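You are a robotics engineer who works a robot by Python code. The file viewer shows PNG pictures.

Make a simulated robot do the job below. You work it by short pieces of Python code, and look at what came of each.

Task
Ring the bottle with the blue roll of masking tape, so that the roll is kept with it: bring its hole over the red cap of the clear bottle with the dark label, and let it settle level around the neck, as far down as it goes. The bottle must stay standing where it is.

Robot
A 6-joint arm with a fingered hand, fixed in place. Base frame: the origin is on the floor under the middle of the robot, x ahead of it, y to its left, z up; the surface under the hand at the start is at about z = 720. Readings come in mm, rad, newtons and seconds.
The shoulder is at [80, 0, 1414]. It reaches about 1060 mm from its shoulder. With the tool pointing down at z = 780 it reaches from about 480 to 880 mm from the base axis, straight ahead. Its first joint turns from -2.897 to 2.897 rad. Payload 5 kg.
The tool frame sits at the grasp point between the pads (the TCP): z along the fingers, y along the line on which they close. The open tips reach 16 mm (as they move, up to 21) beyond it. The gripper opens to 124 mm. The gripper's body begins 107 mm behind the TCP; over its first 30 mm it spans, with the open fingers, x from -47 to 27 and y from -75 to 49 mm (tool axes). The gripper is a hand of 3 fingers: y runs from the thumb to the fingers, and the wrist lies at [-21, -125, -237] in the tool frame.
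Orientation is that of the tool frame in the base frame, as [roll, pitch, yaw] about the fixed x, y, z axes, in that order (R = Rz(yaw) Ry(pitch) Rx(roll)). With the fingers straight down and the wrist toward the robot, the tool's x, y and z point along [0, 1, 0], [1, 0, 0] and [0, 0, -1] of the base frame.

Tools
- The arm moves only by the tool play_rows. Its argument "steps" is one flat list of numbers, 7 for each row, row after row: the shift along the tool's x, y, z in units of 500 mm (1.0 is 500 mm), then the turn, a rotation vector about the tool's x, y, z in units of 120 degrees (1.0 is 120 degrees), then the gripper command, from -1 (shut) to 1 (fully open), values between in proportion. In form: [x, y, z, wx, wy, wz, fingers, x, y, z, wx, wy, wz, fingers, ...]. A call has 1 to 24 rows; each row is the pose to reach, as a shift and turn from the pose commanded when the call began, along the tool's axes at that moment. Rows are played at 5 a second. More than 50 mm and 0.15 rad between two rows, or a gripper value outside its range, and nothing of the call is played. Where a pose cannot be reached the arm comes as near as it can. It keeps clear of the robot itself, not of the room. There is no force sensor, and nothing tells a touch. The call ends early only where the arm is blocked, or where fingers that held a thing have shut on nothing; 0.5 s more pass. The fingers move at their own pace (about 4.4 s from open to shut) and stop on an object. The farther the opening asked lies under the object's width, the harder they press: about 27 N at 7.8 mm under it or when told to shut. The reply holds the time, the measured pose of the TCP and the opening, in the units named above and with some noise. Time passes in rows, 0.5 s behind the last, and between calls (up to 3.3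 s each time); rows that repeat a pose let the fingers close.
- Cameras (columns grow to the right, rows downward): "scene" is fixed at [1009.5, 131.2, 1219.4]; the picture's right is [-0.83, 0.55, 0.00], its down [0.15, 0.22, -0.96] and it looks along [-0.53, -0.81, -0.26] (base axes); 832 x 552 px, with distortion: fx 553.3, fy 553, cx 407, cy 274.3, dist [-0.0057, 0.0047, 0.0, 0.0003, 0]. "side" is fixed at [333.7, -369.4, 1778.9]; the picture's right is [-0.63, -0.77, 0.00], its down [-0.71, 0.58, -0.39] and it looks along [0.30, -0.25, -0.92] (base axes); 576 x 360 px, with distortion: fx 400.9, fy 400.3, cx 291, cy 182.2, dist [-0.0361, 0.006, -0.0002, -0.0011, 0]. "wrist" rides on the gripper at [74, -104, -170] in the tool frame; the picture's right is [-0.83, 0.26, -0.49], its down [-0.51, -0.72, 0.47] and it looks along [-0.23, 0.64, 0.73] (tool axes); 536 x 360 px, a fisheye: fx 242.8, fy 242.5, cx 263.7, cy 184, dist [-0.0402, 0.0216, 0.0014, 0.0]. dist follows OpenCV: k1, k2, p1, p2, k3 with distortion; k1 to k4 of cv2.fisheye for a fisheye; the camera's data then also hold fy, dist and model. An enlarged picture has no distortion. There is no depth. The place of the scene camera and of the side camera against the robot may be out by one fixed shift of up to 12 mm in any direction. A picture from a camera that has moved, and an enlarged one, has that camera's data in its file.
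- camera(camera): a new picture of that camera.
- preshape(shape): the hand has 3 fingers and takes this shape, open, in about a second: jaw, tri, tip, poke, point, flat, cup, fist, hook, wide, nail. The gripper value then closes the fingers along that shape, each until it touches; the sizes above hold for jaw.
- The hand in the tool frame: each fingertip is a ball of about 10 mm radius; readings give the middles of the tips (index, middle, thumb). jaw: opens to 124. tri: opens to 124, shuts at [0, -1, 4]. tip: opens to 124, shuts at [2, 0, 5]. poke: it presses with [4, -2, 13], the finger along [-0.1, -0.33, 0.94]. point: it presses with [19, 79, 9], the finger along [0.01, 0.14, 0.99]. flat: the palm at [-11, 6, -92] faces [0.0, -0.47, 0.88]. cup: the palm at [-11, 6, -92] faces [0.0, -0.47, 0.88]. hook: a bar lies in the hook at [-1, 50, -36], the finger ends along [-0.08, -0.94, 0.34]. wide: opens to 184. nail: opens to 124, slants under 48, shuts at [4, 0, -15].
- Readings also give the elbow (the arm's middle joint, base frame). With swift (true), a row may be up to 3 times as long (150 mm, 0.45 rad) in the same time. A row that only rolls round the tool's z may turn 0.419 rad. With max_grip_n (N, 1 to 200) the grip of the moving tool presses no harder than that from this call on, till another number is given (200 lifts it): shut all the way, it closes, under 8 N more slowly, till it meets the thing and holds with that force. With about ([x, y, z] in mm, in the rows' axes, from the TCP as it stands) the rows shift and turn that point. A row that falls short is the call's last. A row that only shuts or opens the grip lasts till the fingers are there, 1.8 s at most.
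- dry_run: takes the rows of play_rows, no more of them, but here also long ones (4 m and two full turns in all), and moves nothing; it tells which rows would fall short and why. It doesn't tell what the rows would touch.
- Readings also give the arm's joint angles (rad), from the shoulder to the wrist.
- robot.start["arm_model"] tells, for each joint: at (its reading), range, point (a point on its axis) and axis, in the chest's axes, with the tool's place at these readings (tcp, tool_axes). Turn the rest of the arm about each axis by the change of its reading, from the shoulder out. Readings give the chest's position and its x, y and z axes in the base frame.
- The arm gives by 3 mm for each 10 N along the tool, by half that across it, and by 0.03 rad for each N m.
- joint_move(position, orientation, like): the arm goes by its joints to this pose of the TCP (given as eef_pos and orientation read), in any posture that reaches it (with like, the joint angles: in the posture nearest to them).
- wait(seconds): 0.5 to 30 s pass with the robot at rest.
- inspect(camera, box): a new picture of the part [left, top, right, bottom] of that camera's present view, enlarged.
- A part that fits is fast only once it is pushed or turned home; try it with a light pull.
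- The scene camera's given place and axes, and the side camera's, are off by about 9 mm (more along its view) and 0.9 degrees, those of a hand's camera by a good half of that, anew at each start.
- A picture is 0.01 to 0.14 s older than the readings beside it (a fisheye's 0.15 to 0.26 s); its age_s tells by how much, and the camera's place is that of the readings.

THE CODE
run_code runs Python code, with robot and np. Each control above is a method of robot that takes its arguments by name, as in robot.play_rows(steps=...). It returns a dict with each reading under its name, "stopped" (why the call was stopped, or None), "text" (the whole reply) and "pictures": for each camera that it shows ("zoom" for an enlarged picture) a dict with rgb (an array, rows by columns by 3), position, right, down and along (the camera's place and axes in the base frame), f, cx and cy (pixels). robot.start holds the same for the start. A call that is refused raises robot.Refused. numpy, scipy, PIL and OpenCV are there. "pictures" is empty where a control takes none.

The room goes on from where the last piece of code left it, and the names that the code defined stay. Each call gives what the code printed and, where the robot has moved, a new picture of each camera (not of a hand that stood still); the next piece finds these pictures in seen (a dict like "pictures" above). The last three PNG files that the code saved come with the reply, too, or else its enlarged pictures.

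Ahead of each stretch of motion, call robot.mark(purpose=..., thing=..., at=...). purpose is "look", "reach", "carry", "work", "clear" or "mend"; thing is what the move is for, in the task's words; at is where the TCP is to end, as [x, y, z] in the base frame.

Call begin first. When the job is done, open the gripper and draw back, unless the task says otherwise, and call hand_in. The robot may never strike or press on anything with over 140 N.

Request:
begin()

```text
The code runs in /workdir/runs/start0.
time_s: 0.0
eef_pos: [348.3, -658.8, 1194.6]
orientation: [-3.141, 0.001, 1.57]
opening: 123.7
shape: jaw
fingertips: [[9.6, 71.4, 4.1], [-15.7, 71.5, 4.6], [0.0, -71.9, 2.6]]
joint angles: [1.361, 1.038, 0.0, 1.185, 0.691, -1.967, -1.002]
elbow: [160.1, -368.8, 1234.8]
chest position: [0.2, -0.2, 1417.2]
chest axes: [[1.0, 0.0, 0.0], [0.0, 1.0, 0.0001], [0.0, -0.0001, 1.0]]
at 0 s; pictures: scene, wrist, side
```

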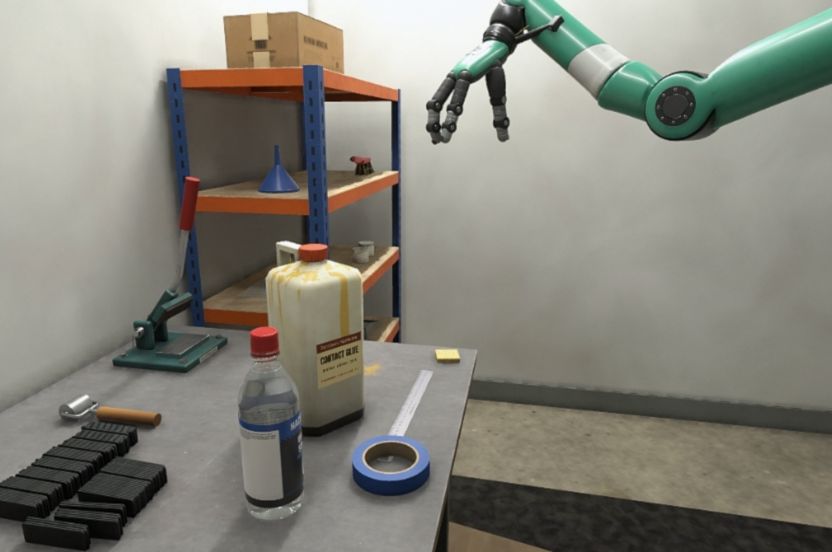

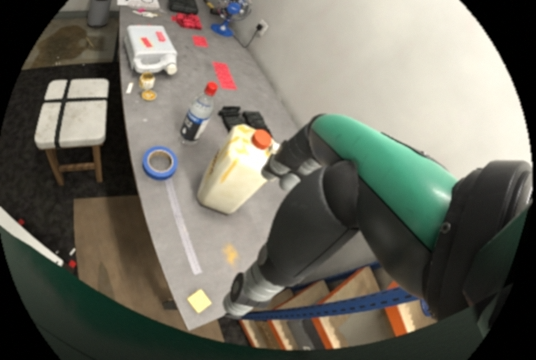

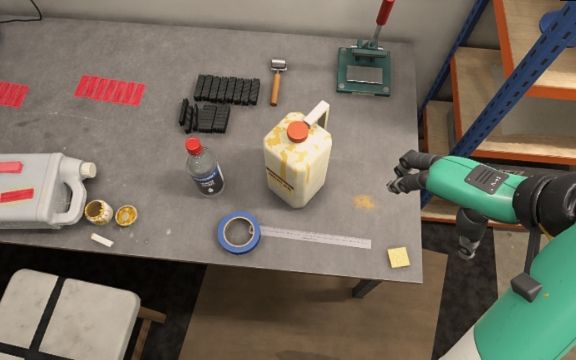

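```python
import json
s=robot.start
print({k:v for k,v in s.items() if k not in('pictures',)})
for k,p in s['pictures'].items():
    print(k,{a:b for a,b in p.items() if a!='rgb'})
z1=robot.inspect(camera='scene',box=[330,415,450,505])['pictures']['zoom']
z2=robot.inspect(camera='scene',box=[190,310,360,535])['pictures']['zoom']
z3=robot.inspect(camera='side',box=[160,125,290,265])['pictures']['zoom']
for z in (z1,z2,z3): print(z['rgb'].shape,{a:b for a,b in z.items() if a!='rgb'})
```

```text
{'stopped': None, 'text': 'time_s: 0.0\neef_pos: [348.3, -658.8, 1194.6]\norientation: [-3.141, 0.001, 1.57]\nopening: 123.7\nshape: jaw\nfingertips: [[9.6, 71.4, 4.1], [-15.7, 71.5, 4.6], [0.0, -71.9, 2.6]]\njoint angles: [1.361, 1.038, 0.0, 1.185, 0.691, -1.967, -1.002]\nelbow: [160.1, -368.8, 1234.8]\nchest position: [0.2, -0.2, 1417.2]\nchest axes: [[1.0, 0.0, 0.0], [0.0, 1.0, 0.0001], [0.0, -0.0001, 1.0]]', 'time_s': 0.0, 'eef_pos': [348.3, -658.8, 1194.6], 'orientation': [-3.141, 0.001, 1.57], 'opening': 123.7, 'shape': 'jaw', 'fingertips': [[9.6, 71.4, 4.1], [-15.7, 71.5, 4.6], [0.0, -71.9, 2.6]], 'joint angles': [1.361, 1.038, 0.0, 1.185, 0.691, -1.967, -1.002], 'elbow': [160.1, -368.8, 1234.8], 'chest position': [0.2, -0.2, 1417.2], 'chest axes': [[1.0, 0.0, 0.0], [0.0, 1.0, 0.0001], [0.0, -0.0001, 1.0]], 'arm_model': {'at': [1.36205, 1.03777, 0.0, 1.18473, 0.69185, -1.96611, -1.00252], 'range': [[-2.86234, 2.86234], [-1.15192, 2.16421], [0.0, 0.0], [0.03491, 2.56563], [-2.86234, 2.86234], [-2.00713, 0.95993], [-3.00197, 3.00197]], 'point': [[80.0, 0.1, 103.9], [80.0, 0.1, -2.8], [102.2, -104.8, -66.1], [158.2, -369.3, -179.5], [182.6, -484.4, -139.6], [223.8, -679.0, 12.2], [266.0, -679.0, -43.7]], 'axis': [[0.0, -0.0001, -1.0], [-0.9783, -0.2072, 0.0], [0.0, 0.0, 0.0],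 [-0.9783, -0.2072, 0.0], [0.1647, -0.7778, 0.6066], [-0.6732, -0.5381, -0.5072], [0.6018, -0.0002, -0.7986]], 'slides': [False, False, False, False, False, False, False], 'tcp': [348.7, -657.7, -225.3], 'tool_axes': [[0.0001, 1.0, -0.0001], [1.0, -0.0001, 0.0], [0.0, -0.0001, -1.0]]}}
scene {'position': array([1009.5,  131.2, 1219.4]), 'right': array([-0.8348,  0.5505,  0.    ]), 'down': array([ 0.1451,  0.22  , -0.9647]), 'along': array([-0.531 , -0.8053, -0.2635]), 'f': 553.3, 'cx': 407.0, 'cy': 274.3, 'fy': 553.0, 'dist': array([-0.0057,  0.0047,  0.    ,  0.0003,  0.    ]), 'model': 'radial', 'age_s': 0.068}
wrist {'position': array([ 245.6, -582.9, 1363.8]), 'right': array([ 0.2612, -0.8303,  0.4923]), 'down': array([-0.7221, -0.5065, -0.4711]), 'along': array([ 0.6406, -0.2325, -0.7318]), 'f': 242.8, 'cx': 263.7, 'cy': 184.0, 'fy': 242.5, 'dist': array([-0.0402,  0.0216,  0.0014,  0.    ]), 'model': 'fisheye', 'age_s': 0.229}
side {'position': array([ 333.7, -369.4, 1778.9]), 'right': array([-0.6331, -0.7741,  0.    ]), 'down': array([-0.7114,  0.5819, -0.394 ]), 'along': array([ 0.305 , -0.2495, -0.9191]), 'f': 400.9, 'cx': 291.0, 'cy': 182.2, 'fy': 400.3, 'dist': array([-0.0361,  0.006 , -0.0002, -0.0011,  0.    ]), 'model': 'radial', 'age_s': 0.053}
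(550, 832, 3) {'position': array([1009.5,  131.2, 1219.4]), 'right': array([-0.8348,  0.5505,  0.    ]), 'down': array([ 0.1451,  0.22  , -0.9647]), 'along': array([-0.531 , -0.8053, -0.2635]), 'f': 3375.0, 'cx': 519.9, 'cy': -859.2, 'age_s': 0.068}
(550, 832, 3) {'position': array([1009.5,  131.2, 1219.4]), 'right': array([-0.8348,  0.5505,  0.    ]), 'down': array([ 0.1451,  0.22  , -0.9647]), 'along': array([-0.531 , -0.8053, -0.2635]), 'f': 1350.2, 'cx': 738.5, 'cy': -87.3, 'age_s': 0.068}
(358, 576, 3) {'position': array([ 333.7, -369.4, 1778.9]), 'right': array([-0.6331, -0.7741,  0.    ]), 'down': array([-0.7114,  0.5819, -0.394 ]), 'along': array([ 0.305 , -0.2495, -0.9191]), 'f': 1020.9, 'cx': 456.7, 'cy': 146.2, 'age_s': 0.053}
at 0 s; pictures: 002_zoom.png, 003_zoom.png, 004_zoom.png
```

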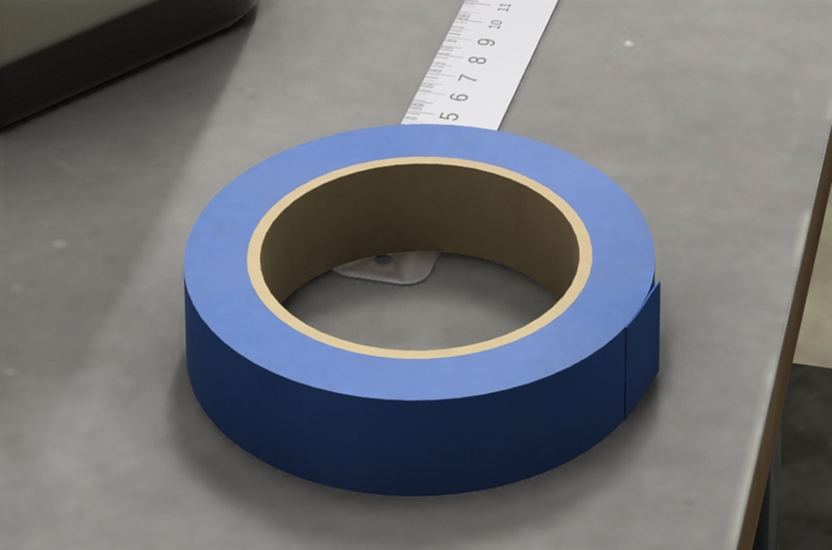

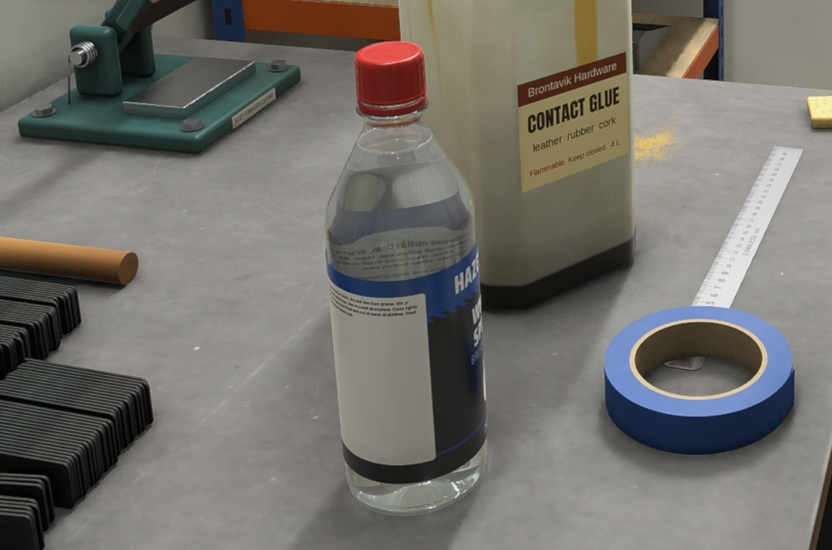

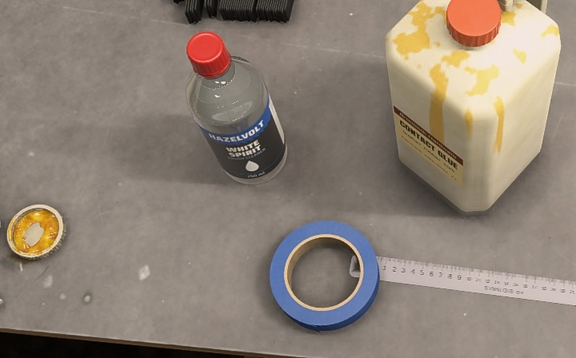

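```python
from PIL import Image
z4=robot.inspect(camera='side',box=[195,204,285,260])['pictures']['zoom']
z5=robot.inspect(camera='side',box=[155,132,255,202])['pictures']['zoom']
z6=robot.inspect(camera='wrist',box=[115,75,265,190])['pictures']['zoom']
for z in (z4,z5,z6): print(z['rgb'].shape,{a:b for a,b in z.items() if a!='rgb'})
```

```text
(358, 576, 3) {'position': array([ 333.7, -369.4, 1778.9]), 'right': array([-0.6331, -0.7741,  0.    ]), 'down': array([-0.7114,  0.5819, -0.394 ]), 'along': array([ 0.305 , -0.2495, -0.9191]), 'f': 2552.9, 'cx': 613.4, 'cy': -139.2, 'age_s': 0.053}
(358, 576, 3) {'position': array([ 333.7, -369.4, 1778.9]), 'right': array([-0.6331, -0.7741,  0.    ]), 'down': array([-0.7114,  0.5819, -0.394 ]), 'along': array([ 0.305 , -0.2495, -0.9191]), 'f': 2041.7, 'cx': 727.2, 'cy': 256.8, 'age_s': 0.053}
(536, 536, 3) {'position': array([ 245.6, -582.9, 1363.8]), 'right': array([ 0.2612, -0.8303,  0.4923]), 'down': array([-0.7221, -0.5065, -0.4711]), 'along': array([ 0.6406, -0.2325, -0.7318]), 'f': 677.4, 'cx': 531.8, 'cy': 453.3, 'age_s': 0.229}
at 0 s; pictures: 005_zoom.png, 006_zoom.png, 007_zoom.png
```

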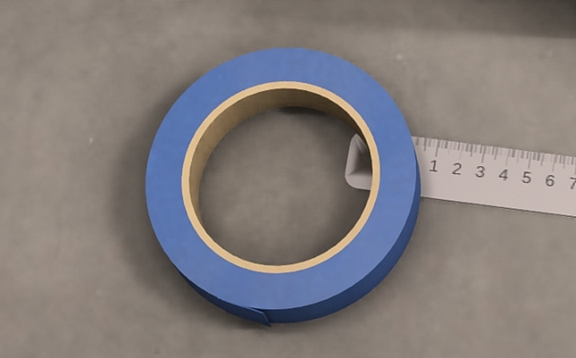

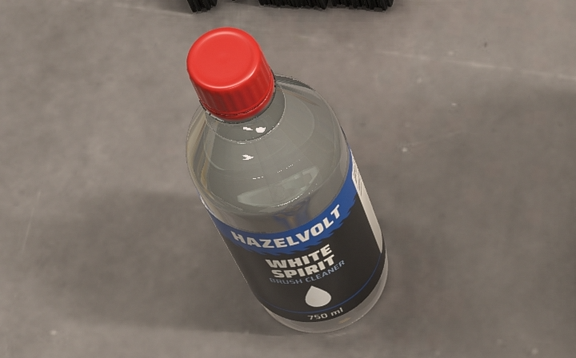

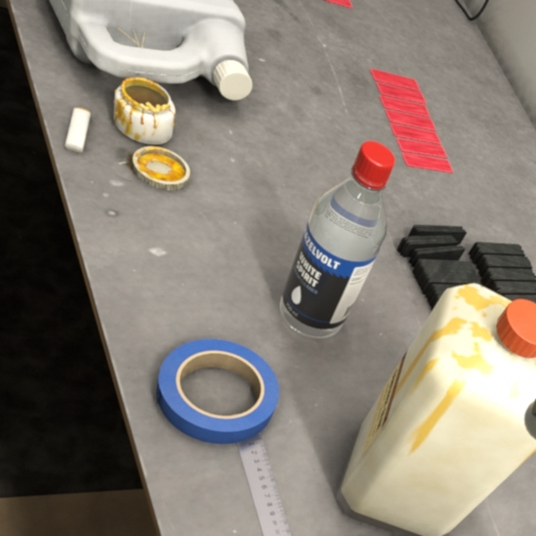

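```python
z7=robot.inspect(camera='scene',box=[380,0,600,155])['pictures']['zoom']
z8=robot.inspect(camera='side',box=[370,135,576,275])['pictures']['zoom']
z9=robot.inspect(camera='scene',box=[210,315,330,420])['pictures']['zoom']
for z in (z7,z8,z9): print(z['rgb'].shape,{a:b for a,b in z.items() if a!='rgb'})
```

```text
(550, 832, 3) {'position': array([1009.5,  131.2, 1219.4]), 'right': array([-0.8348,  0.5505,  0.    ]), 'down': array([ 0.1451,  0.22  , -0.9647]), 'along': array([-0.531 , -0.8053, -0.2635]), 'f': 1959.0, 'cx': 121.8, 'cy': 972.9, 'age_s': 0.068}
(358, 576, 3) {'position': array([ 333.7, -369.4, 1778.9]), 'right': array([-0.6331, -0.7741,  0.    ]), 'down': array([-0.7114,  0.5819, -0.394 ]), 'along': array([ 0.305 , -0.2495, -0.9191]), 'f': 1003.6, 'cx': -175.5, 'cy': 120.5, 'age_s': 0.053}
(550, 832, 3) {'position': array([1009.5,  131.2, 1219.4]), 'right': array([-0.8348,  0.5505,  0.    ]), 'down': array([ 0.1451,  0.22  , -0.9647]), 'along': array([-0.531 , -0.8053, -0.2635]), 'f': 2893.2, 'cx': 1132.9, 'cy': -212.9, 'age_s': 0.068}
at 0 s; pictures: 008_zoom.png, 009_zoom.png, 010_zoom.png
```

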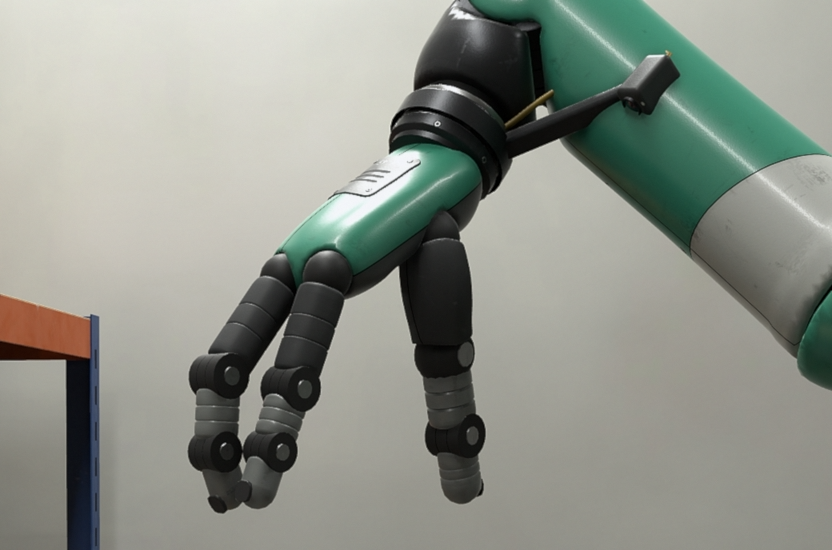

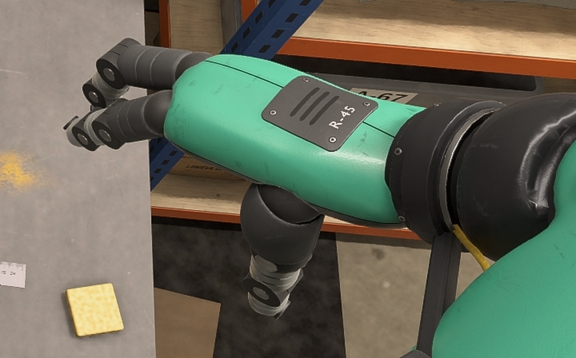

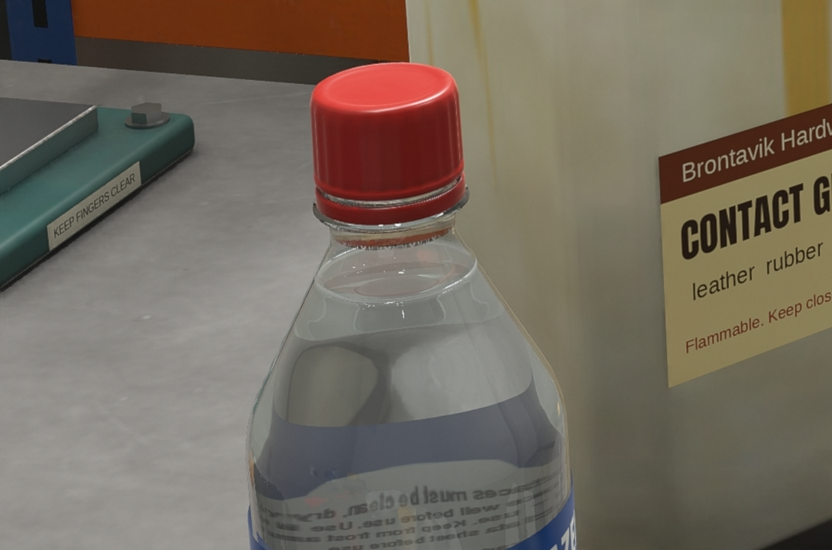

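```python
import cv2
from scipy.optimize import least_squares
from scipy.spatial.transform import Rotation as Rot
def Rcam(p): return np.array([p['right'],p['down'],p['along']])
def ray(p,u,v):
    if 'dist' in p and p.get('model')=='fisheye':
        K=np.array([[p['f'],0,p['cx']],[0,p['fy'],p['cy']],[0,0,1]])
        x,y=cv2.fisheye.undistortPoints(np.array([[[u,v]]],float),K,np.array(p['dist'],float))[0,0]
    elif 'dist' in p:
        K=np.array([[p['f'],0,p['cx']],[0,p['fy'],p['cy']],[0,0,1]])
        x,y=cv2.undistortPoints(np.array([[[u,v]]],float),K,np.array(p['dist'],float))[0,0]
    else:
        x=(u-p['cx'])/p['f'];y=(v-p['cy'])/p['f']
    d=Rcam(p).T@np.array([x,y,1.]); return np.array(p['position'],float),d/np.linalg.norm(d)
def proj(p,X):
    X=np.atleast_2d(X).astype(float); c=(X-p['position'])@Rcam(p).T
    if 'dist' in p:
        K=np.array([[p['f'],0,p['cx']],[0,p['fy'],p['cy']],[0,0,1]])
        if p['model']=='fisheye':
            return cv2.fisheye.projectPoints(c[None],np.zeros(3),np.zeros(3),K,np.array(p['dist'],float))[0][0]
        return cv2.projectPoints(c,np.zeros(3),np.zeros(3),K,np.array(p['dist'],float))[0][:,0]
    return c[:,:2]/c[:,2:]*p['f']+[p['cx'],p['cy']]
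def tri(obs):
    A=np.zeros((3,3));b=np.zeros(3);rs=[]
    for p,u,v in obs:
        o,d=ray(p,u,v);M=np.eye(3)-np.outer(d,d);A+=M;b+=M@o;rs.append((o,M))
    X=np.linalg.solve(A,b)
    return X,[float(np.linalg.norm(M@(X-o))) for o,M in rs]
def onz(p,u,v,z):
    o,d=ray(p,u,v);return o+d*(z-o[2])/d[2]
np.set_printoptions(precision=2,suppress=True)
print('cap',tri([(z9,385,88),(z5,225,59),(z6,377,155)]))
print('cap',tri([(z9,385,88),(z5,225,59)]))
print('roll',tri([(z1,420,254),(z4,281,177),(z6,220,384)]))
print('roll',tri([(z1,420,254),(z4,281,177)]))
R0=Rot.from_euler('xyz',s['orientation']).as_matrix();P0=np.array(s['eef_pos'])
tips=P0+np.array(s['fingertips'])@R0.T
print(tips,proj(z7,tips),proj(z8,tips))
```

```text
cap (array([ 810.71, -473.81,  975.42]), [5.784659065332503, 5.230804237087152, 10.253979509257539])
cap (array([ 813.16, -473.91,  981.35]), [0.049992873700007684, 0.04999287370017123])
roll (array([ 646.56, -451.5 ,  761.02]), [6.187182876643134, 2.3956234384162367, 6.800023097136355])
roll (array([ 649.64, -451.61,  764.58]), [2.8485473324389607, 2.848547332438882])
[[ 419.71 -649.26 1190.45]
 [ 419.78 -674.56 1189.97]
 [ 276.4  -658.75 1192.04]] [[251.22 499.61]
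 [220.22 499.3 ]
 [457.83 491.47]] [[ 80.07 132.81]
 [107.84 109.93]
 [264.15 295.54]]
at 0 s; pictures: none, as the robot has not moved
```

```python
a1=robot.inspect(camera='scene',box=[390,335,500,405])['pictures']['zoom']
a2=robot.inspect(camera='side',box=[335,225,435,290])['pictures']['zoom']
a3=robot.inspect(camera='wrist',box=[155,250,245,340])['pictures']['zoom']
for z in (a1,a2,a3): print(z['rgb'].shape,{a:b for a,b in z.items() if a in('f','cx','cy','along')})
```

```text
(550, 832, 3) {'along': array([-0.53, -0.81, -0.26]), 'f': 4183.1, 'cx': 128.5, 'cy': -449.2}
(358, 576, 3) {'along': array([ 0.3 , -0.25, -0.92]), 'f': 2181.3, 'cx': -227.0, 'cy': -233.8}
(536, 536, 3) {'along': array([ 0.64, -0.23, -0.73]), 'f': 958.2, 'cx': 586.2, 'cy': -269.0}
at 0 s; pictures: 011_zoom.png, 012_zoom.png, 013_zoom.png
```

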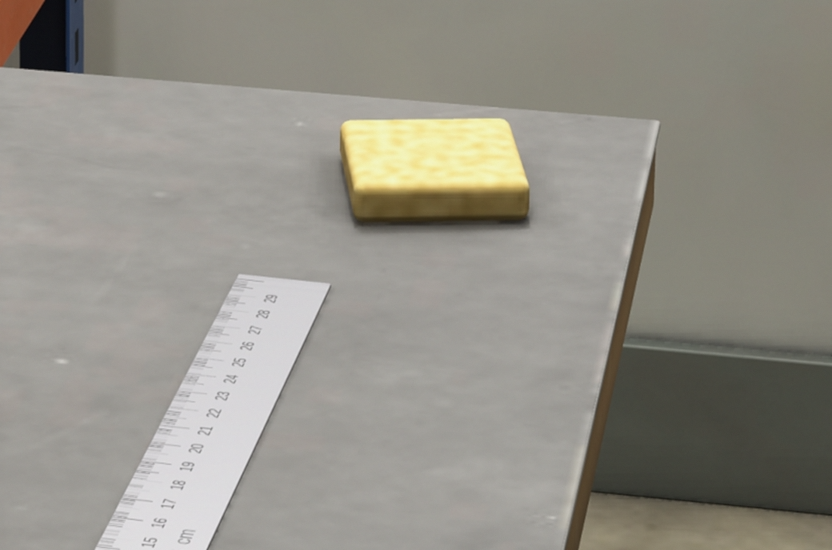

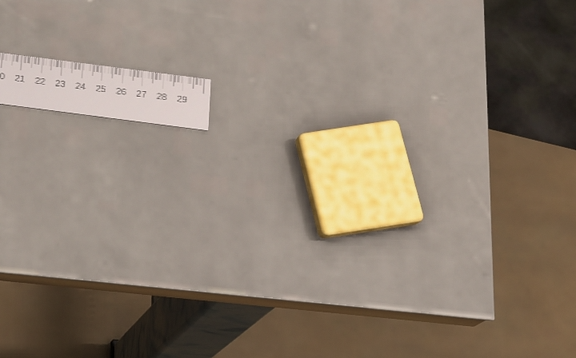

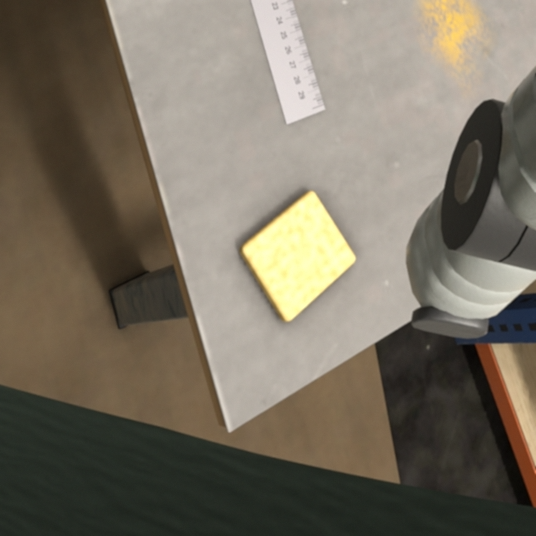

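```python
a4=robot.inspect(camera='wrist',box=[130,133,190,193])['pictures']['zoom']
a5=robot.inspect(camera='wrist',box=[165,78,235,148])['pictures']['zoom']
a6=robot.inspect(camera='scene',box=[410,60,530,150])['pictures']['zoom']
for z in (a4,a5,a6): print(z['rgb'].shape,{a:b for a,b in z.items() if a in('f','cx','cy','along')})
```

```text
(536, 536, 3) {'along': array([ 0.64, -0.23, -0.73]), 'f': 1677.6, 'cx': 1063.6, 'cy': 435.9}
(536, 536, 3) {'along': array([ 0.64, -0.23, -0.73]), 'f': 1511.1, 'cx': 713.4, 'cy': 763.3}
(550, 832, 3) {'along': array([-0.53, -0.81, -0.26]), 'f': 3378.0, 'cx': 31.1, 'cy': 1309.9}
at 0 s; pictures: 014_zoom.png, 015_zoom.png, 016_zoom.png
```

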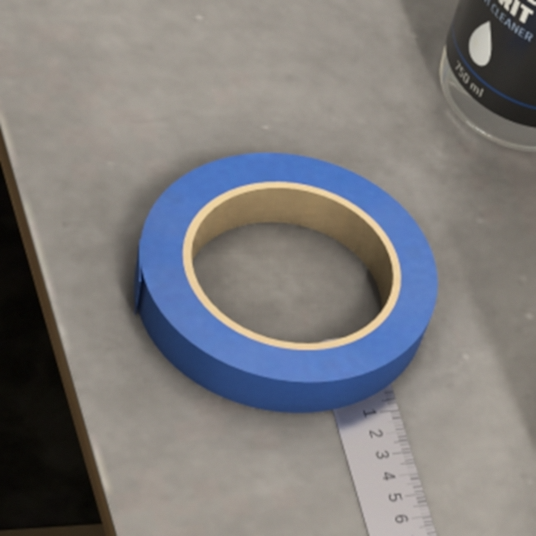

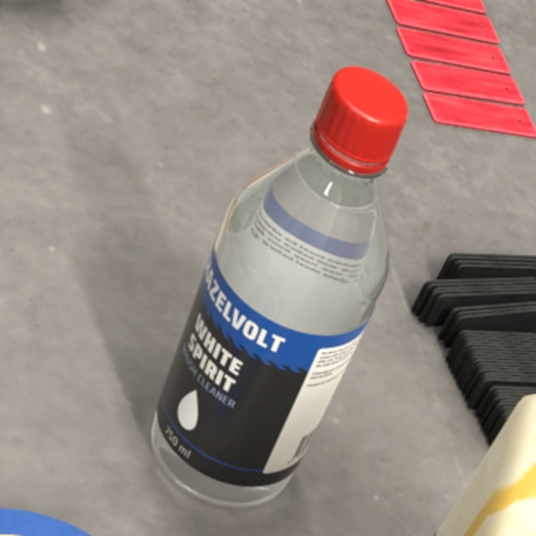

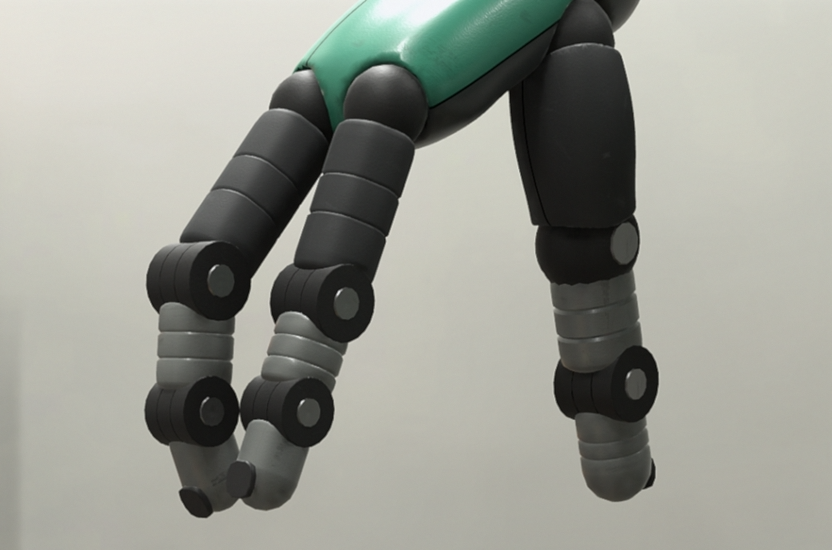

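```python
def tanring(p):
    im=p['rgb'].astype(float);r,g,b=im[...,0],im[...,1],im[...,2]
    blue=((b-r)>25).astype(np.uint8)
    cs,h=cv2.findContours(blue,cv2.RETR_CCOMP,cv2.CHAIN_APPROX_NONE)
    holes=[c for c,hh in zip(cs,h[0]) if hh[3]>=0]
    c=max(holes,key=cv2.contourArea)
    idx=[i for i,cc in enumerate(cs) if cc is c][0]
    outer=cs[h[0][idx][3]]
    return c[:,0,:].astype(float),outer[:,0,:].astype(float)
rings={n:tanring(p) for n,p in (('scene',z1),('side',z4),('wrist',a4))}
for n,(c,o) in rings.items(): print(n,cv2.fitEllipse(c.astype(np.float32)),len(c),len(o))
def adj(p,d):
    q=dict(p);Rm=Rot.from_rotvec(d[3:]).as_matrix()
    q['position']=np.array(p['position'])+d[:3]
    for k in('right','down','along'): q[k]=Rm@np.array(p[k])
    return q
pts={'rA':[('scene',a1,239,274),('side',a2,211,79),('wrist',a3,325,109)],
 'rB':[('scene',a1,331,284),('side',a2,208,130),('wrist',a3,288,124)],
 'tc':[('scene',a1,660,121),('side',a2,494,319),('wrist',a3,229,432)],
 'ws':[('scene',a1,300,124),('side',a2,434,98),('wrist',a3,386,283)],
 'r5':[('scene',z1,449,116),('side',z4,527,178),('wrist',a4,395,497)],
 'cap':[('scene',z9,385,88),('side',z5,225,59),('wrist',a5,370,96)]}
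names=list(pts)
X0=np.array([tri([(p,u,v) for _,p,u,v in pts[n]])[0] for n in names]);print(X0)
ci={'scene':0,'side':1,'wrist':2}
def res(x):
    D=x[:18].reshape(3,6);X=x[18:18+3*len(names)].reshape(-1,3);rc=x[-5:-2];rr=x[-2];zt=x[-1]
    out=[]
    for i,(sp,sr) in enumerate(((7,.009),(7,.009),(3,.005))):
        out+=list(D[i,:3]/sp)+list(D[i,3:]/sr)
    for n,Xi in zip(names,X):
        for c,p,u,v in pts[n]:
            out+=list((proj(adj(p,D[ci[c]]),Xi)[0]-[u,v])/p['f']/0.0006)
        if n in('rA','rB','r5'): out.append((Xi[2]-zt-1)/.5)
        if n in('tc','ws'): out.append((Xi[2]-zt)/.5)
    for c,p in (('scene',z1),('side',z4),('wrist',a4)):
        q=adj(p,D[ci[c]]);cc=rings[c][0];cc=cc[::len(cc)//12]
        out+=[(np.linalg.norm(onz(q,u,v,rc[2])[:2]-rc[:2])-rr)/.7 for u,v in cc]
    q=adj(a6,D[0])
    out+=list(((proj(q,tips)-np.array([[266,480],[209,481],[614,470]]))/6).ravel())
    return np.array(out)
x0=np.r_[np.zeros(18),X0.ravel(),648,-451,762,41,735]
r=least_squares(res,x0,x_scale=np.r_[np.tile([1,1,1,.001,.001,.001],3),np.ones(len(x0)-18)])
D=r.x[:18].reshape(3,6);print(D[:,:3],np.degrees(D[:,3:]));print(dict(zip(names,r.x[18:-5].reshape(-1,3))));print(r.x[-5:],r.cost)
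print(np.sqrt(np.diag(np.linalg.inv(r.jac.T@r.jac)))[-8:])
print(r.fun)
```

```text
scene ((419.2469177246094, 257.20770263671875), (203.7910919189453, 346.7746276855469), 88.84906768798828) 804 1282
side ((280.3691711425781, 176.77508544921875), (190.84458923339844, 202.9738006591797), 60.75947952270508) 556 778
wrist ((291.3687744140625, 265.4844970703125), (165.60018920898438, 222.7289276123047), 104.2754135131836) 554 833
[[ 416.1  -709.97  737.25]
 [ 398.98 -692.07  737.08]
 [ 250.84 -733.05  735.24]
 [ 341.51 -786.98  735.98]
 [ 588.84 -532.44  737.46]
 [ 810.89 -473.86  975.79]]
[[  0.76  10.19  -6.44]
 [  3.74  -1.65 -19.01]
 [ -0.17  -1.71   5.24]] [[ 0.06  0.37  0.45]
 [ 0.01 -0.15 -0.01]
 [ 0.13 -0.25 -0.37]]
{'rA': array([ 419.9 , -709.22,  732.06]), 'rB': array([ 402.96, -691.46,  732.07]), 'tc': array([ 254.82, -731.79,  731.12]), 'ws': array([ 345.1 , -786.26,  731.01]), 'r5': array([ 593.  , -531.4 ,  732.36]), 'cap': array([ 814.1 , -474.25,  971.87])}
[ 651.04 -450.75  757.05   40.64  731.12] 12.829453270436165
[2.93 3.18 2.02 2.77 3.13 2.96 0.26 3.04]
[ 0.11  1.46 -0.92  0.12  0.71  0.87  0.53 -0.24 -2.72  0.02 -0.29 -0.02
 -0.06 -0.57  1.75  0.44 -0.89 -1.28  0.17 -0.19 -0.32  0.39  0.32 -0.
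 -0.13 -0.71 -0.37  0.24 -0.66 -0.73  0.12 -0.1  -0.3  -0.17 -0.44  0.04
 -0.    0.19 -0.    0.53 -0.19 -0.1   0.32  0.36 -0.16 -0.23 -0.02  0.46
  0.1  -0.32 -0.14  0.21  0.47  0.07 -0.09 -0.33  0.01  0.09  0.19  0.31
  0.72  0.01 -0.44 -0.34  0.18  0.42  0.38  0.01 -0.1  -0.18  0.19 -0.13
  0.3  -0.04 -0.37 -0.23 -0.27  0.29  0.28  0.1   0.02 -0.02  0.34  0.22
 -0.47 -0.22  0.01 -0.12 -0.24 -0.04 -0.24 -0.23  0.27  0.14  0.11 -0.32
 -0.3  -0.7   0.03  0.03 -0.19  0.6   0.07]
at 0 s; pictures: none, as the robot has not moved
```

```python
pts['r29']=[('scene',a1,271,298),('side',a2,182,99),('wrist',a3,302,96)]
names=list(pts)
X0=np.array([tri([(p,u,v) for _,p,u,v in pts[n]])[0] for n in names])
alongs=[s['pictures'][k]['along'] for k in ci]
def res(x,w=1):
    D=x[:18].reshape(3,6);C=x[18:21];X=x[21:21+3*len(names)].reshape(-1,3);rc=x[-5:-2];rr=x[-2];zt=x[-1]
    out=list(C/5)
    for i,(sp,sr) in enumerate(((4.5,.009),(4.5,.009),(2.6,.005))):
        e=Rcam(s['pictures'][list(ci)[i]])@(D[i,:3]-(C if i<2 else 0))
        out+=list(e/sp/np.array([1,1,1.8]))+list(D[i,3:]/sr)
    for n,Xi in zip(names,X):
        for c,p,u,v in pts[n]:
            out+=list((proj(adj(p,D[ci[c]]),Xi)[0]-[u,v])/p['f']/0.0006)
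        if n in('rA','rB','r5','r29'): out.append((Xi[2]-zt-1)/.5)
        if n in('tc','ws'): out.append((Xi[2]-zt)/.5)
    for c,p in (('scene',z1),('side',z4),('wrist',a4)):
        q=adj(p,D[ci[c]]);cc=rings[c][0];cc=cc[::len(cc)//12]
        out+=[(np.linalg.norm(onz(q,u,v,rc[2])[:2]-rc[:2])-rr)/.7 for u,v in cc]
    q=adj(a6,D[0])
    out+=list(((proj(q,tips)-np.array([[266,480],[209,481],[614,470]]))/6).ravel())
    out.append(w*(np.linalg.norm(X[names.index('r5')]-X[names.index('r29')])-240)/.7)
    return np.array(out)
for w in (0,1):
    x0=np.r_[np.zeros(21),X0.ravel(),648,-451,762,41,735]
    r=least_squares(res,x0,args=(w,),x_scale=np.r_[np.tile([1,1,1,.001,.001,.001],3),np.ones(len(x0)-18)])
    D=r.x[:18].reshape(3,6);XX=dict(zip(names,r.x[21:-5].reshape(-1,3)))
    print(D[:,:3],np.degrees(D[:,3:]),r.x[18:21]);print(XX['cap'],np.linalg.norm(XX['r5']-XX['r29']));print(r.x[-5:],r.cost)
cap=XX['cap'];rc=r.x[-5:-2];zt=r.x[-1]
def sil(p,u,v,axis):
    o,d=ray(p,u,v);t=np.dot(axis[:2]-o[:2],d[:2])/np.dot(d[:2],d[:2]);X=o+t*d
    return round(float(np.linalg.norm(X[:2]-axis[:2])),1),round(float(X[2]),1)
q=adj(z9,D[0])
for uv in [(311,110),(459,100),(315,185),(465,175),(313,208),(470,195),(331,240),(456,232),(300,305),(500,295),(270,370),(545,360),(250,420),(566,405),(247,460),(572,450),(248,520),(577,520)]: print(uv,sil(q,*uv,cap))
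q=adj(z2,D[0])
for uv in [(328,270),(479,260),(342,450),(487,430),(347,485),(484,470)]: print(uv,sil(q,*uv,cap))
q=adj(z1,D[0])
print('roll',[np.linalg.norm(onz(q,*uv,rc[2])[:2]-rc[:2]) for uv in [(184,270),(656,262),(420,124),(420,400),(261,257),(580,255)]])
o,d=ray(q,415,496);P=onz(q,415,400,rc[2]);t=np.linalg.norm(P[:2]-o[:2])/np.linalg.norm(d[:2]);print('roll bottom',o+t*d)
print('tab',onz(q,660,283,rc[2]),onz(q,626,328,rc[2]))
print('glue cap',tri([(adj(s['pictures']['scene'],D[0]),313,247),(adj(s['pictures']['side'],D[1]),298,130)]))
```

```text
[[  1.3   10.51  -6.99]
 [  3.81   0.51 -19.03]
 [ -0.85  -0.82   5.21]] [[ 0.05  0.39  0.43]
 [-0.09 -0.14 -0.05]
 [ 0.06 -0.28 -0.39]] [ 0.01  3.5  -6.66]
[ 814.29 -473.93  971.5 ] 235.42903021097973
[ 651.01 -450.67  756.57   40.67  730.69] 10.62536058915063
[[  9.1   20.98  -6.42]
 [  3.5    4.52 -10.57]
 [ -3.95  -0.7    8.34]] [[ 0.07  0.38  0.46]
 [-0.16 -0.05 -0.06]
 [ 0.   -0.25 -0.39]] [ 2.09  6.35 -5.86]
[ 819.51 -472.55  968.2 ] 239.3420618277809
[ 653.75 -449.14  749.92   41.27  723.47] 13.701807375775997
(311, 110) (17.0, 964.5)
(459, 100) (16.5, 963.8)
(315, 185) (17.3, 945.9)
(465, 175) (16.9, 944.8)
(313, 208) (18.1, 940.2)
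(470, 195) (17.7, 939.6)
(331, 240) (14.6, 931.6)
(456, 232) (14.0, 930.5)
(300, 305) (22.6, 916.2)
(500, 295) (23.4, 913.3)
(270, 370) (30.5, 900.7)
(545, 360) (33.1, 895.5)
(250, 420) (35.9, 888.7)
(566, 405) (37.6, 883.2)
(247, 460) (37.3, 878.5)
(572, 450) (38.5, 871.0)
(248, 520) (38.2, 862.8)
(577, 520) (38.9, 851.9)
(328, 270) (37.6, 854.0)
(479, 260) (38.7, 848.9)
(342, 450) (37.9, 746.9)
(487, 430) (38.5, 745.1)
(347, 485) (36.8, 724.8)
(484, 470) (35.8, 719.8)
roll [np.float64(55.64473658957501), np.float64(55.93606921625143), np.float64(56.03852506017758), np.float64(56.35040932762528), np.float64(37.51194299132216), np.float64(37.95138998384426)]
roll bottom [ 683.96 -401.59  725.29]
tab [ 612.84 -408.49  749.92] [ 629.51 -398.35  749.92]
glue cap (array([ 670.98, -659.56, 1022.04]), [0.32208481351365836, 0.32208481351363705])
at 0 s; pictures: none, as the robot has not moved
```

```python
am=s['arm_model'];chest=np.array([0,0,1417.2])
def fk(q):
    T=np.eye(4);P=[]
    for i in range(7):
        a=np.array(am['axis'][i]);p=np.array(am['point'][i])
        P.append((T@np.r_[p,1])[:3]+chest)
        if not a.any(): continue
        Rm=Rot.from_rotvec(a/np.linalg.norm(a)*(q[i]-am['at'][i])).as_matrix()
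        Ti=np.eye(4);Ti[:3,:3]=Rm;Ti[:3,3]=p-Rm@p;T=T@Ti
    return (T@np.r_[am['tcp'],1])[:3]+chest,T[:3,:3]@np.array(am['tool_axes']).T,np.array(P)
lo=np.array(am['range'])[:,0];hi=np.array(am['range'])[:,1];ix=[0,1,3,4,5,6]
def ik(P,Rm,q0):
    def f(y):
        q=np.zeros(7);q[ix]=y;p,Rr,_=fk(q)
        return np.r_[p-P,300*Rot.from_matrix(Rr@Rm.T).as_rotvec()]
    rr=least_squares(f,np.clip(np.array(q0)[ix],lo[ix]+1e-3,hi[ix]-1e-3),bounds=(lo[ix],hi[ix]))
    q=np.zeros(7);q[ix]=rr.x;return q,np.linalg.norm(rr.fun)
def ori(ydeg,phi,a):
    y=np.array([np.cos(np.radians(ydeg)),np.sin(np.radians(ydeg)),0]);z=np.array([0,0,-1.]);x=np.cross(y,z)
    B=np.array([x,y,z]).T
    return B@Rot.from_euler('x',-a,degrees=True).as_matrix()@Rot.from_euler('y',phi,degrees=True).as_matrix()
ft=np.array([[9.5,65,4.5],[-15.7,65,5],[0,-66,3]])
for yd,phi,a in [(-42,0,0),(-42,0,5),(-62,12,4),(-66,16,4),(-70,18,3.5),(-72,20,3),(-72,25,3)]:
    Rm=ori(yd,phi,a);print((yd,phi,a),'tip dz',(ft@Rm.T)[:,2],'wrist',Rm@[-21,-125,-237])
    for P in ([654,-449,742],[819,-473,1010],[819,-473,890]):
        q,e=ik(np.array(P,float),Rm,[.6,.9,0,.8,0,-1,0]);print('   ',P,q,round(e,1))
sc=adj(s['pictures']['scene'],D[0]);sd=adj(s['pictures']['side'],D[1])
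print('jug base',onz(sc,312,436,zt),onz(sc,364,417,zt),onz(sd,296,208,zt),onz(sd,268,188,zt),onz(sd,324,182,zt))
print('jug top',[onz(sd,*uv,985) for uv in [(264,142),(298,168),(332,138),(294,112),(326,103)]])
print('edge',onz(sd,0,241,zt),onz(sd,240,265,zt),onz(sd,421,282,zt))
```

```text
(-42, 0, 0) tip dz [-4.5 -5.  -3. ] wrist [-106.94   68.04  237.  ]
    [654, -449, 742] [ 0.68  0.54  0.    0.87 -0.04 -0.76  0.07] 0.0
    [819, -473, 1010] [ 0.57  1.06  0.    0.63 -0.11 -1.05  0.19] 0.0
    [819, -473, 890] [ 0.57  1.1   0.    0.2  -0.16 -0.65  0.26] 14.5
(-42, 0, 5) tip dz [ 1.18  0.68 -8.74] wrist [-121.94   81.54  225.2 ]
    [654, -449, 742] [ 0.68  0.48  0.    0.94 -0.05 -0.68  0.08] 0.0
    [819, -473, 1010] [ 0.57  0.96  0.    0.8  -0.13 -1.03  0.19] 0.0
    [819, -473, 890] [ 0.57  1.09  0.    0.2  -0.21 -0.57  0.3 ] 2.3
(-62, 12, 4) tip dz [ 2.11 -3.6  -7.53] wrist [-127.63   91.33  218.18]
    [654, -449, 742] [ 0.68  0.45  0.    0.97 -0.17 -0.69  0.56] 0.0
    [819, -473, 1010] [ 0.56  0.91  0.    0.87 -0.21 -1.06  0.62] 0.0
    [819, -473, 890] [ 0.56  0.98  0.    0.41 -0.29 -0.68  0.75] 0.0
(-66, 16, 4) tip dz [ 2.83 -4.58 -7.48] wrist [-135.14   93.28  212.77]
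    [654, -449, 742] [ 0.68  0.43  0.    0.98 -0.16 -0.66  0.64] 0.0
    [819, -473, 1010] [ 0.56  0.88  0.    0.91 -0.21 -1.06  0.71] 0.0
    [819, -473, 890] [ 0.56  0.92  0.    0.5  -0.28 -0.7   0.82] 0.0
(-70, 18, 3.5) tip dz [ 2.63 -5.62 -6.88] wrist [-134.83   97.92  210.87]
    [654, -449, 742] [ 0.68  0.42  0.    0.99 -0.21 -0.66  0.76] 0.0
    [819, -473, 1010] [ 0.56  0.87  0.    0.92 -0.24 -1.07  0.8 ] 0.0
    [819, -473, 890] [ 0.56  0.91  0.    0.52 -0.32 -0.72  0.92] 0.0
(-72, 20, 3) tip dz [ 2.42 -6.65 -6.27] wrist [-137.92   98.3   208.69]
    [654, -449, 742] [ 0.68  0.41  0.    0.99 -0.2  -0.65  0.8 ] 0.0
    [819, -473, 1010] [ 0.56  0.86  0.    0.94 -0.23 -1.06  0.84] 0.0
    [819, -473, 890] [ 0.56  0.89  0.    0.55 -0.31 -0.72  0.97] 0.0
(-72, 25, 3) tip dz [ 3.34 -7.75 -6.17] wrist [-155.26   92.14  199.1 ]
    [654, -449, 742] [ 0.71  0.39  0.    1.   -0.08 -0.59  0.74] 0.0
    [819, -473, 1010] [ 0.58  0.82  0.    0.99 -0.16 -1.02  0.84] 0.0
    [819, -473, 890] [ 0.58  0.84  0.    0.63 -0.22 -0.68  0.93] 0.0
jug base [ 711.17 -600.66  723.47] [ 610.61 -608.85  723.47] [ 616.02 -613.58  723.47] [ 712.19 -590.66  723.47] [ 625.99 -725.13  723.47]
jug top [array([ 711.37, -595.64,  985.  ]), array([ 614.18, -613.2 ,  985.  ]), array([ 623.17, -719.66,  985.  ]), array([ 729.97, -697.55,  985.  ]), array([ 701.93, -771.17,  985.  ])]
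edge [1049.36   67.65  723.47] [ 586.86 -399.75  723.47] [ 255.1  -733.79  723.47]
at 0 s; pictures: none, as the robot has not moved
```

```python
from scipy.spatial.transform import Slerp
Rg=ori(-72,20,3)
cmdP=P0.copy();cmdR=R0.copy()
def rows(poses,P=None,Rm=None):
    P=cmdP if P is None else P;Rm=cmdR if Rm is None else Rm
    out=[]
    for p,Rr,g in poses:
        out+=list(Rm.T@(np.array(p,float)-P)/500)+list(Rot.from_matrix(Rm.T@Rr).as_rotvec()/np.radians(120))+[g]
    return [float(v) for v in out]
def bez(ctrl,n,ease=True):
    ctrl=np.array(ctrl,float);t=np.linspace(0,1,600);C=np.repeat(ctrl[None],len(t),0)
    while C.shape[1]>1: C=C[:,:-1]*(1-t)[:,None,None]+C[:,1:]*t[:,None,None]
    C=C[:,0];L=np.r_[0,np.cumsum(np.linalg.norm(np.diff(C,axis=0),axis=1))]
    u=np.arange(1,n+1)/n;u=3*u**2-2*u**3 if ease else u
    return np.array([np.interp(u*L[-1],L,C[:,k]) for k in range(3)]).T,u
hov=np.array([655,-449,795.])
path,u=bez([P0,[440,-500,1130],[640,-440,960],hov],22)
sl=Slerp([0,1],Rot.from_matrix([R0,Rg]))
appr=[(p,sl(min(1,uu/0.93)).as_matrix(),1) for p,uu in zip(path,u)]
print(np.linalg.norm(np.diff(path,axis=0),axis=1).max(),Rot.from_matrix(R0.T@Rg).magnitude()*np.diff(u).max()/.93)
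q=np.array(am['at'])
box=np.array([[x,y,z] for x in(-37,31) for y in(-83,0,91) for z in(-159,-60,15)],float)
for p,Rr,g in appr:
    q,e=ik(p,Rr,q);B=p+box@Rr.T
    dj=np.linalg.norm(np.maximum(0,np.maximum([605,-780,700]-B,B-[735,-588,1030])),axis=1).min()
    db=np.linalg.norm(np.maximum(0,np.maximum([775,-515,700]-B,B-[860,-430,975])),axis=1).min()
    print(p,q,round(e,1),round(dj),round(db),fk(q)[2][3])
print(robot.dry_run(steps=rows(appr))['text'])
print(robot.dry_run(steps=rows([appr[7],appr[12],appr[-1],([655,-449,742],Rg,1),([655,-449,1010],Rg,1),([821,-473,1010],Rg,1),([821,-473,890],Rg,1),([821,-473,880],Rg,1),([821,-473,870],Rg,1)]))['text'])
```

```text
39.3237287090616 0.09427653695642807
[ 349.95 -655.97 1193.43] [ 1.36  1.03  0.    1.2   0.69 -1.97 -0.99] 0.0 221 406 [ 158.77 -368.49 1236.27]
[ 354.82 -647.96 1189.96] [ 1.35  1.01  0.    1.24  0.69 -1.97 -0.95] 0.0 215 399 [ 160.5  -363.   1226.06]
[ 362.89 -635.63 1184.09] [ 1.34  0.97  0.    1.31  0.69 -1.96 -0.89] 0.0 205 386 [ 163.38 -354.06 1210.9 ]
[ 374.19 -619.98 1175.65] [ 1.32  0.91  0.    1.39  0.68 -1.96 -0.82] 0.0 191 370 [ 167.4  -341.77 1192.41]
[ 388.71 -602.05 1164.46] [ 1.29  0.86  0.    1.48  0.67 -1.94 -0.73] 0.0 173 349 [ 172.44 -326.24 1172.02]
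[ 406.26 -582.87 1150.42] [ 1.26  0.79  0.    1.56  0.64 -1.91 -0.64] 0.0 152 324 [ 178.24 -307.65 1150.9 ]
[ 426.5  -563.36 1133.53] [ 1.22  0.72  0.    1.63  0.6  -1.86 -0.55] 0.0 129 297 [ 184.34 -286.33 1130.03]
[ 448.95 -544.28 1113.87] [ 1.17  0.66  0.    1.69  0.55 -1.81 -0.46] 0.0 105 267 [ 190.17 -262.87 1110.26]
[ 472.99 -526.26 1091.65] [ 1.12  0.59  0.    1.73  0.5  -1.74 -0.36] 0.0 83 236 [ 195.17 -238.18 1092.29]
[ 497.92 -509.73 1067.14] [ 1.06  0.53  0.    1.75  0.43 -1.65 -0.26] 0.0 54 204 [ 198.98 -213.45 1076.71]
[ 523.   -495.   1040.68] [ 1.    0.48  0.    1.76  0.36 -1.56 -0.15] 0.0 32 173 [ 201.58 -190.05 1063.89]
[ 547.48 -482.27 1012.66] [ 0.94  0.43  0.    1.74  0.28 -1.46 -0.04] 0.0 22 144 [ 203.31 -169.22 1053.95]
[ 570.61 -471.65  983.55] [ 0.88  0.4   0.    1.7   0.21 -1.36  0.08] 0.0 25 120 [ 204.75 -151.85 1046.78]
[ 591.68 -463.16  953.88] [ 0.83  0.37  0.    1.65  0.13 -1.27  0.2 ] 0.0 25 102 [ 206.54 -138.33 1042.09]
[ 610.06 -456.77  924.3 ] [ 0.78  0.36  0.    1.58  0.06 -1.17  0.33] 0.0 30 89 [ 209.08 -128.56 1039.46]
[ 625.26 -452.35  895.57] [ 0.74  0.35  0.    1.51 -0.01 -1.09  0.45] 0.0 33 78 [ 212.49 -122.12 1038.5 ]
[ 637.   -449.66  868.59] [ 0.71  0.35  0.    1.43 -0.07 -1.02  0.57] 0.0 33 71 [ 216.56 -118.37 1038.75]
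[ 645.29 -448.39  844.37] [ 0.69  0.36  0.    1.36 -0.12 -0.95  0.68] 0.0 35 68 [ 220.87 -116.65 1039.81]
[ 650.53 -448.14  823.96] [ 0.68  0.37  0.    1.29 -0.15 -0.9   0.73] 0.0 35 64 [ 224.67 -117.22 1041.44]
[ 653.39 -448.42  808.36] [ 0.68  0.38  0.    1.23 -0.16 -0.85  0.75] 0.0 34 62 [ 227.49 -118.81 1043.05]
[ 654.66 -448.82  798.46] [ 0.68  0.38  0.    1.2  -0.17 -0.82  0.75] 0.0 33 60 [ 229.28 -120.05 1044.17]
[ 655. -449.  795.] [ 0.68  0.38  0.    1.18 -0.17 -0.81  0.76] 0.0 33 60 [ 229.91 -120.52 1044.57]
every row is in reach
fingertips at the last pose, as now bent (base frame): [[687.0, -512.0, 797.0], [665.0, -520.0, 787.0], [634.0, -379.0, 788.0]]
every row is in reach
fingertips at the last pose, as now bent (base frame): [[853.0, -536.0, 872.0], [831.0, -544.0, 862.0], [800.0, -403.0, 863.0]]
at 0 s; pictures: scene, wrist, side
```

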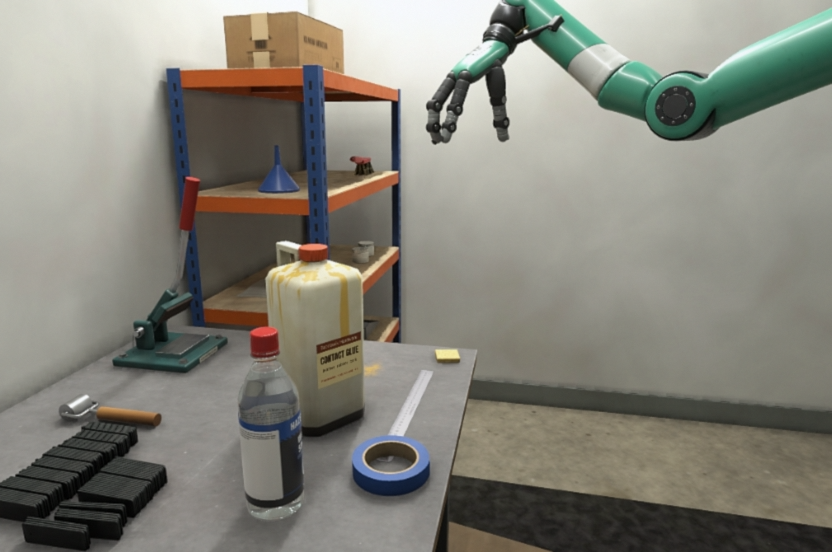

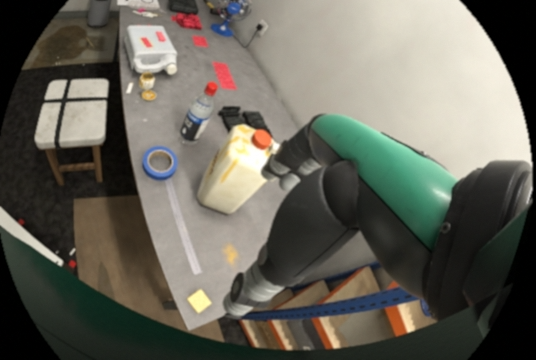

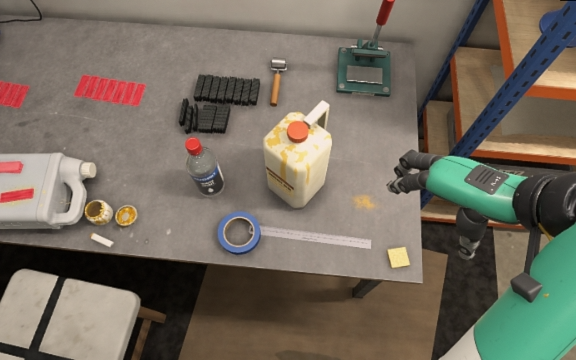

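```python
hov=np.array([655,-449,792.])
path,u=bez([P0,[420,-465,1140],[635,-425,960],hov],22)
appr=[(p,sl(min(1,uu/0.93)).as_matrix(),1) for p,uu in zip(path,u)]
log=[]
def play(poses,**kw):
    global cmdP,cmdR,last
    last=robot.play_rows(steps=rows(poses),**kw)
    cmdP=np.array(poses[-1][0],float);cmdR=poses[-1][1];log.append(last)
    Rm=Rot.from_euler('xyz',last['orientation']).as_matrix()
    print(last['text']);print('stopped',last['stopped'],'pos err',np.array(last['eef_pos'])-cmdP,'rot err deg',np.degrees(Rot.from_matrix(Rm@cmdR.T).as_rotvec()))
    return last
robot.mark(purpose='reach',thing='blue roll of masking tape',at=[655,-449,743])
h1=play(appr)
```

```text
time_s: 4.7
eef_pos: [654.5, -447.4, 792.8]
orientation: [3.086, -0.346, 0.336]
opening: 123.8
shape: jaw
fingertips: [[9.6, 71.4, 4.1], [-15.7, 71.5, 4.6], [0.0, -71.9, 2.6]]
joint angles: [0.675, 0.384, 0.0, 1.171, -0.169, -0.801, 0.756]
elbow: [227.9, -119.8, 1047.4]
joints allow a turn about the tool's z of: [1.222, -1.571]
chest position: [0.3, -0.2, 1417.2]
chest axes: [[1.0, 0.0, 0.0], [0.0, 1.0, 0.0001], [0.0, -0.0001, 1.0]]
stopped None pos err [-0.5  1.6  0.8] rot err deg [-0.04  0.14  0.16]
at 5 s; pictures: scene, wrist, side
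```

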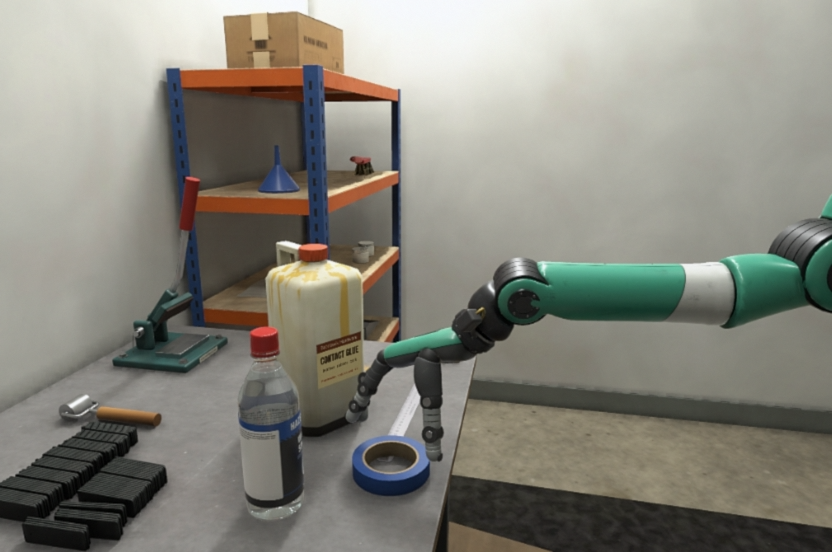

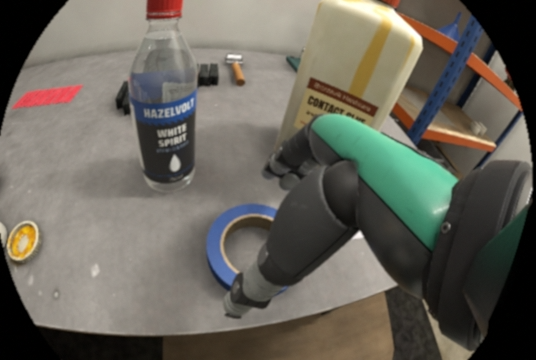

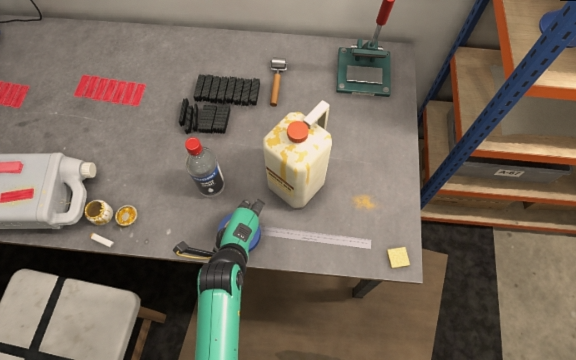

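```python
H1=dict(seen)
b1=robot.inspect(camera='scene',box=[325,385,465,500])['pictures']['zoom']
b2=robot.inspect(camera='wrist',box=[180,150,340,325])['pictures']['zoom']
b3=robot.inspect(camera='side',box=[195,190,295,260])['pictures']['zoom']
def pose(rd): return np.array(rd['eef_pos']),Rot.from_euler('xyz',rd['orientation']).as_matrix()
def tipsof(rd):
    P,Rm=pose(rd);return P+np.array(rd['fingertips'])@Rm.T
t1=tipsof(h1);print(t1);print(proj(adj(b1,D[0]),t1),proj(b2,t1),proj(adj(b3,D[1]),t1))
print({a:b for a,b in b2.items() if a!='rgb'},b1['f'],b3['f'])
```

```text
[[ 686.65 -511.93  795.94]
 [ 664.38 -519.84  786.89]
 [ 632.99 -379.02  786.6 ]]
[[199.23 144.95]
 [250.9  140.85]
 [587.25 325.45]] [[315.86  62.67]
 [365.33  94.9 ]
 [223.35 461.53]] [[307.26  61.58]
 [347.73  90.33]
 [157.03 310.43]]
{'position': array([ 630.9, -336.5,  971.4]), 'right': array([-0.82, -0.54,  0.19]), 'down': array([-0.52,  0.56, -0.65]), 'along': array([ 0.24, -0.63, -0.73]), 'f': 629.6, 'cx': 280.4, 'cy': 92.9, 'age_s': 0.213} 2642.4 2044.1
at 5 s; pictures: 022_zoom.png, 023_zoom.png, 024_zoom.png
```

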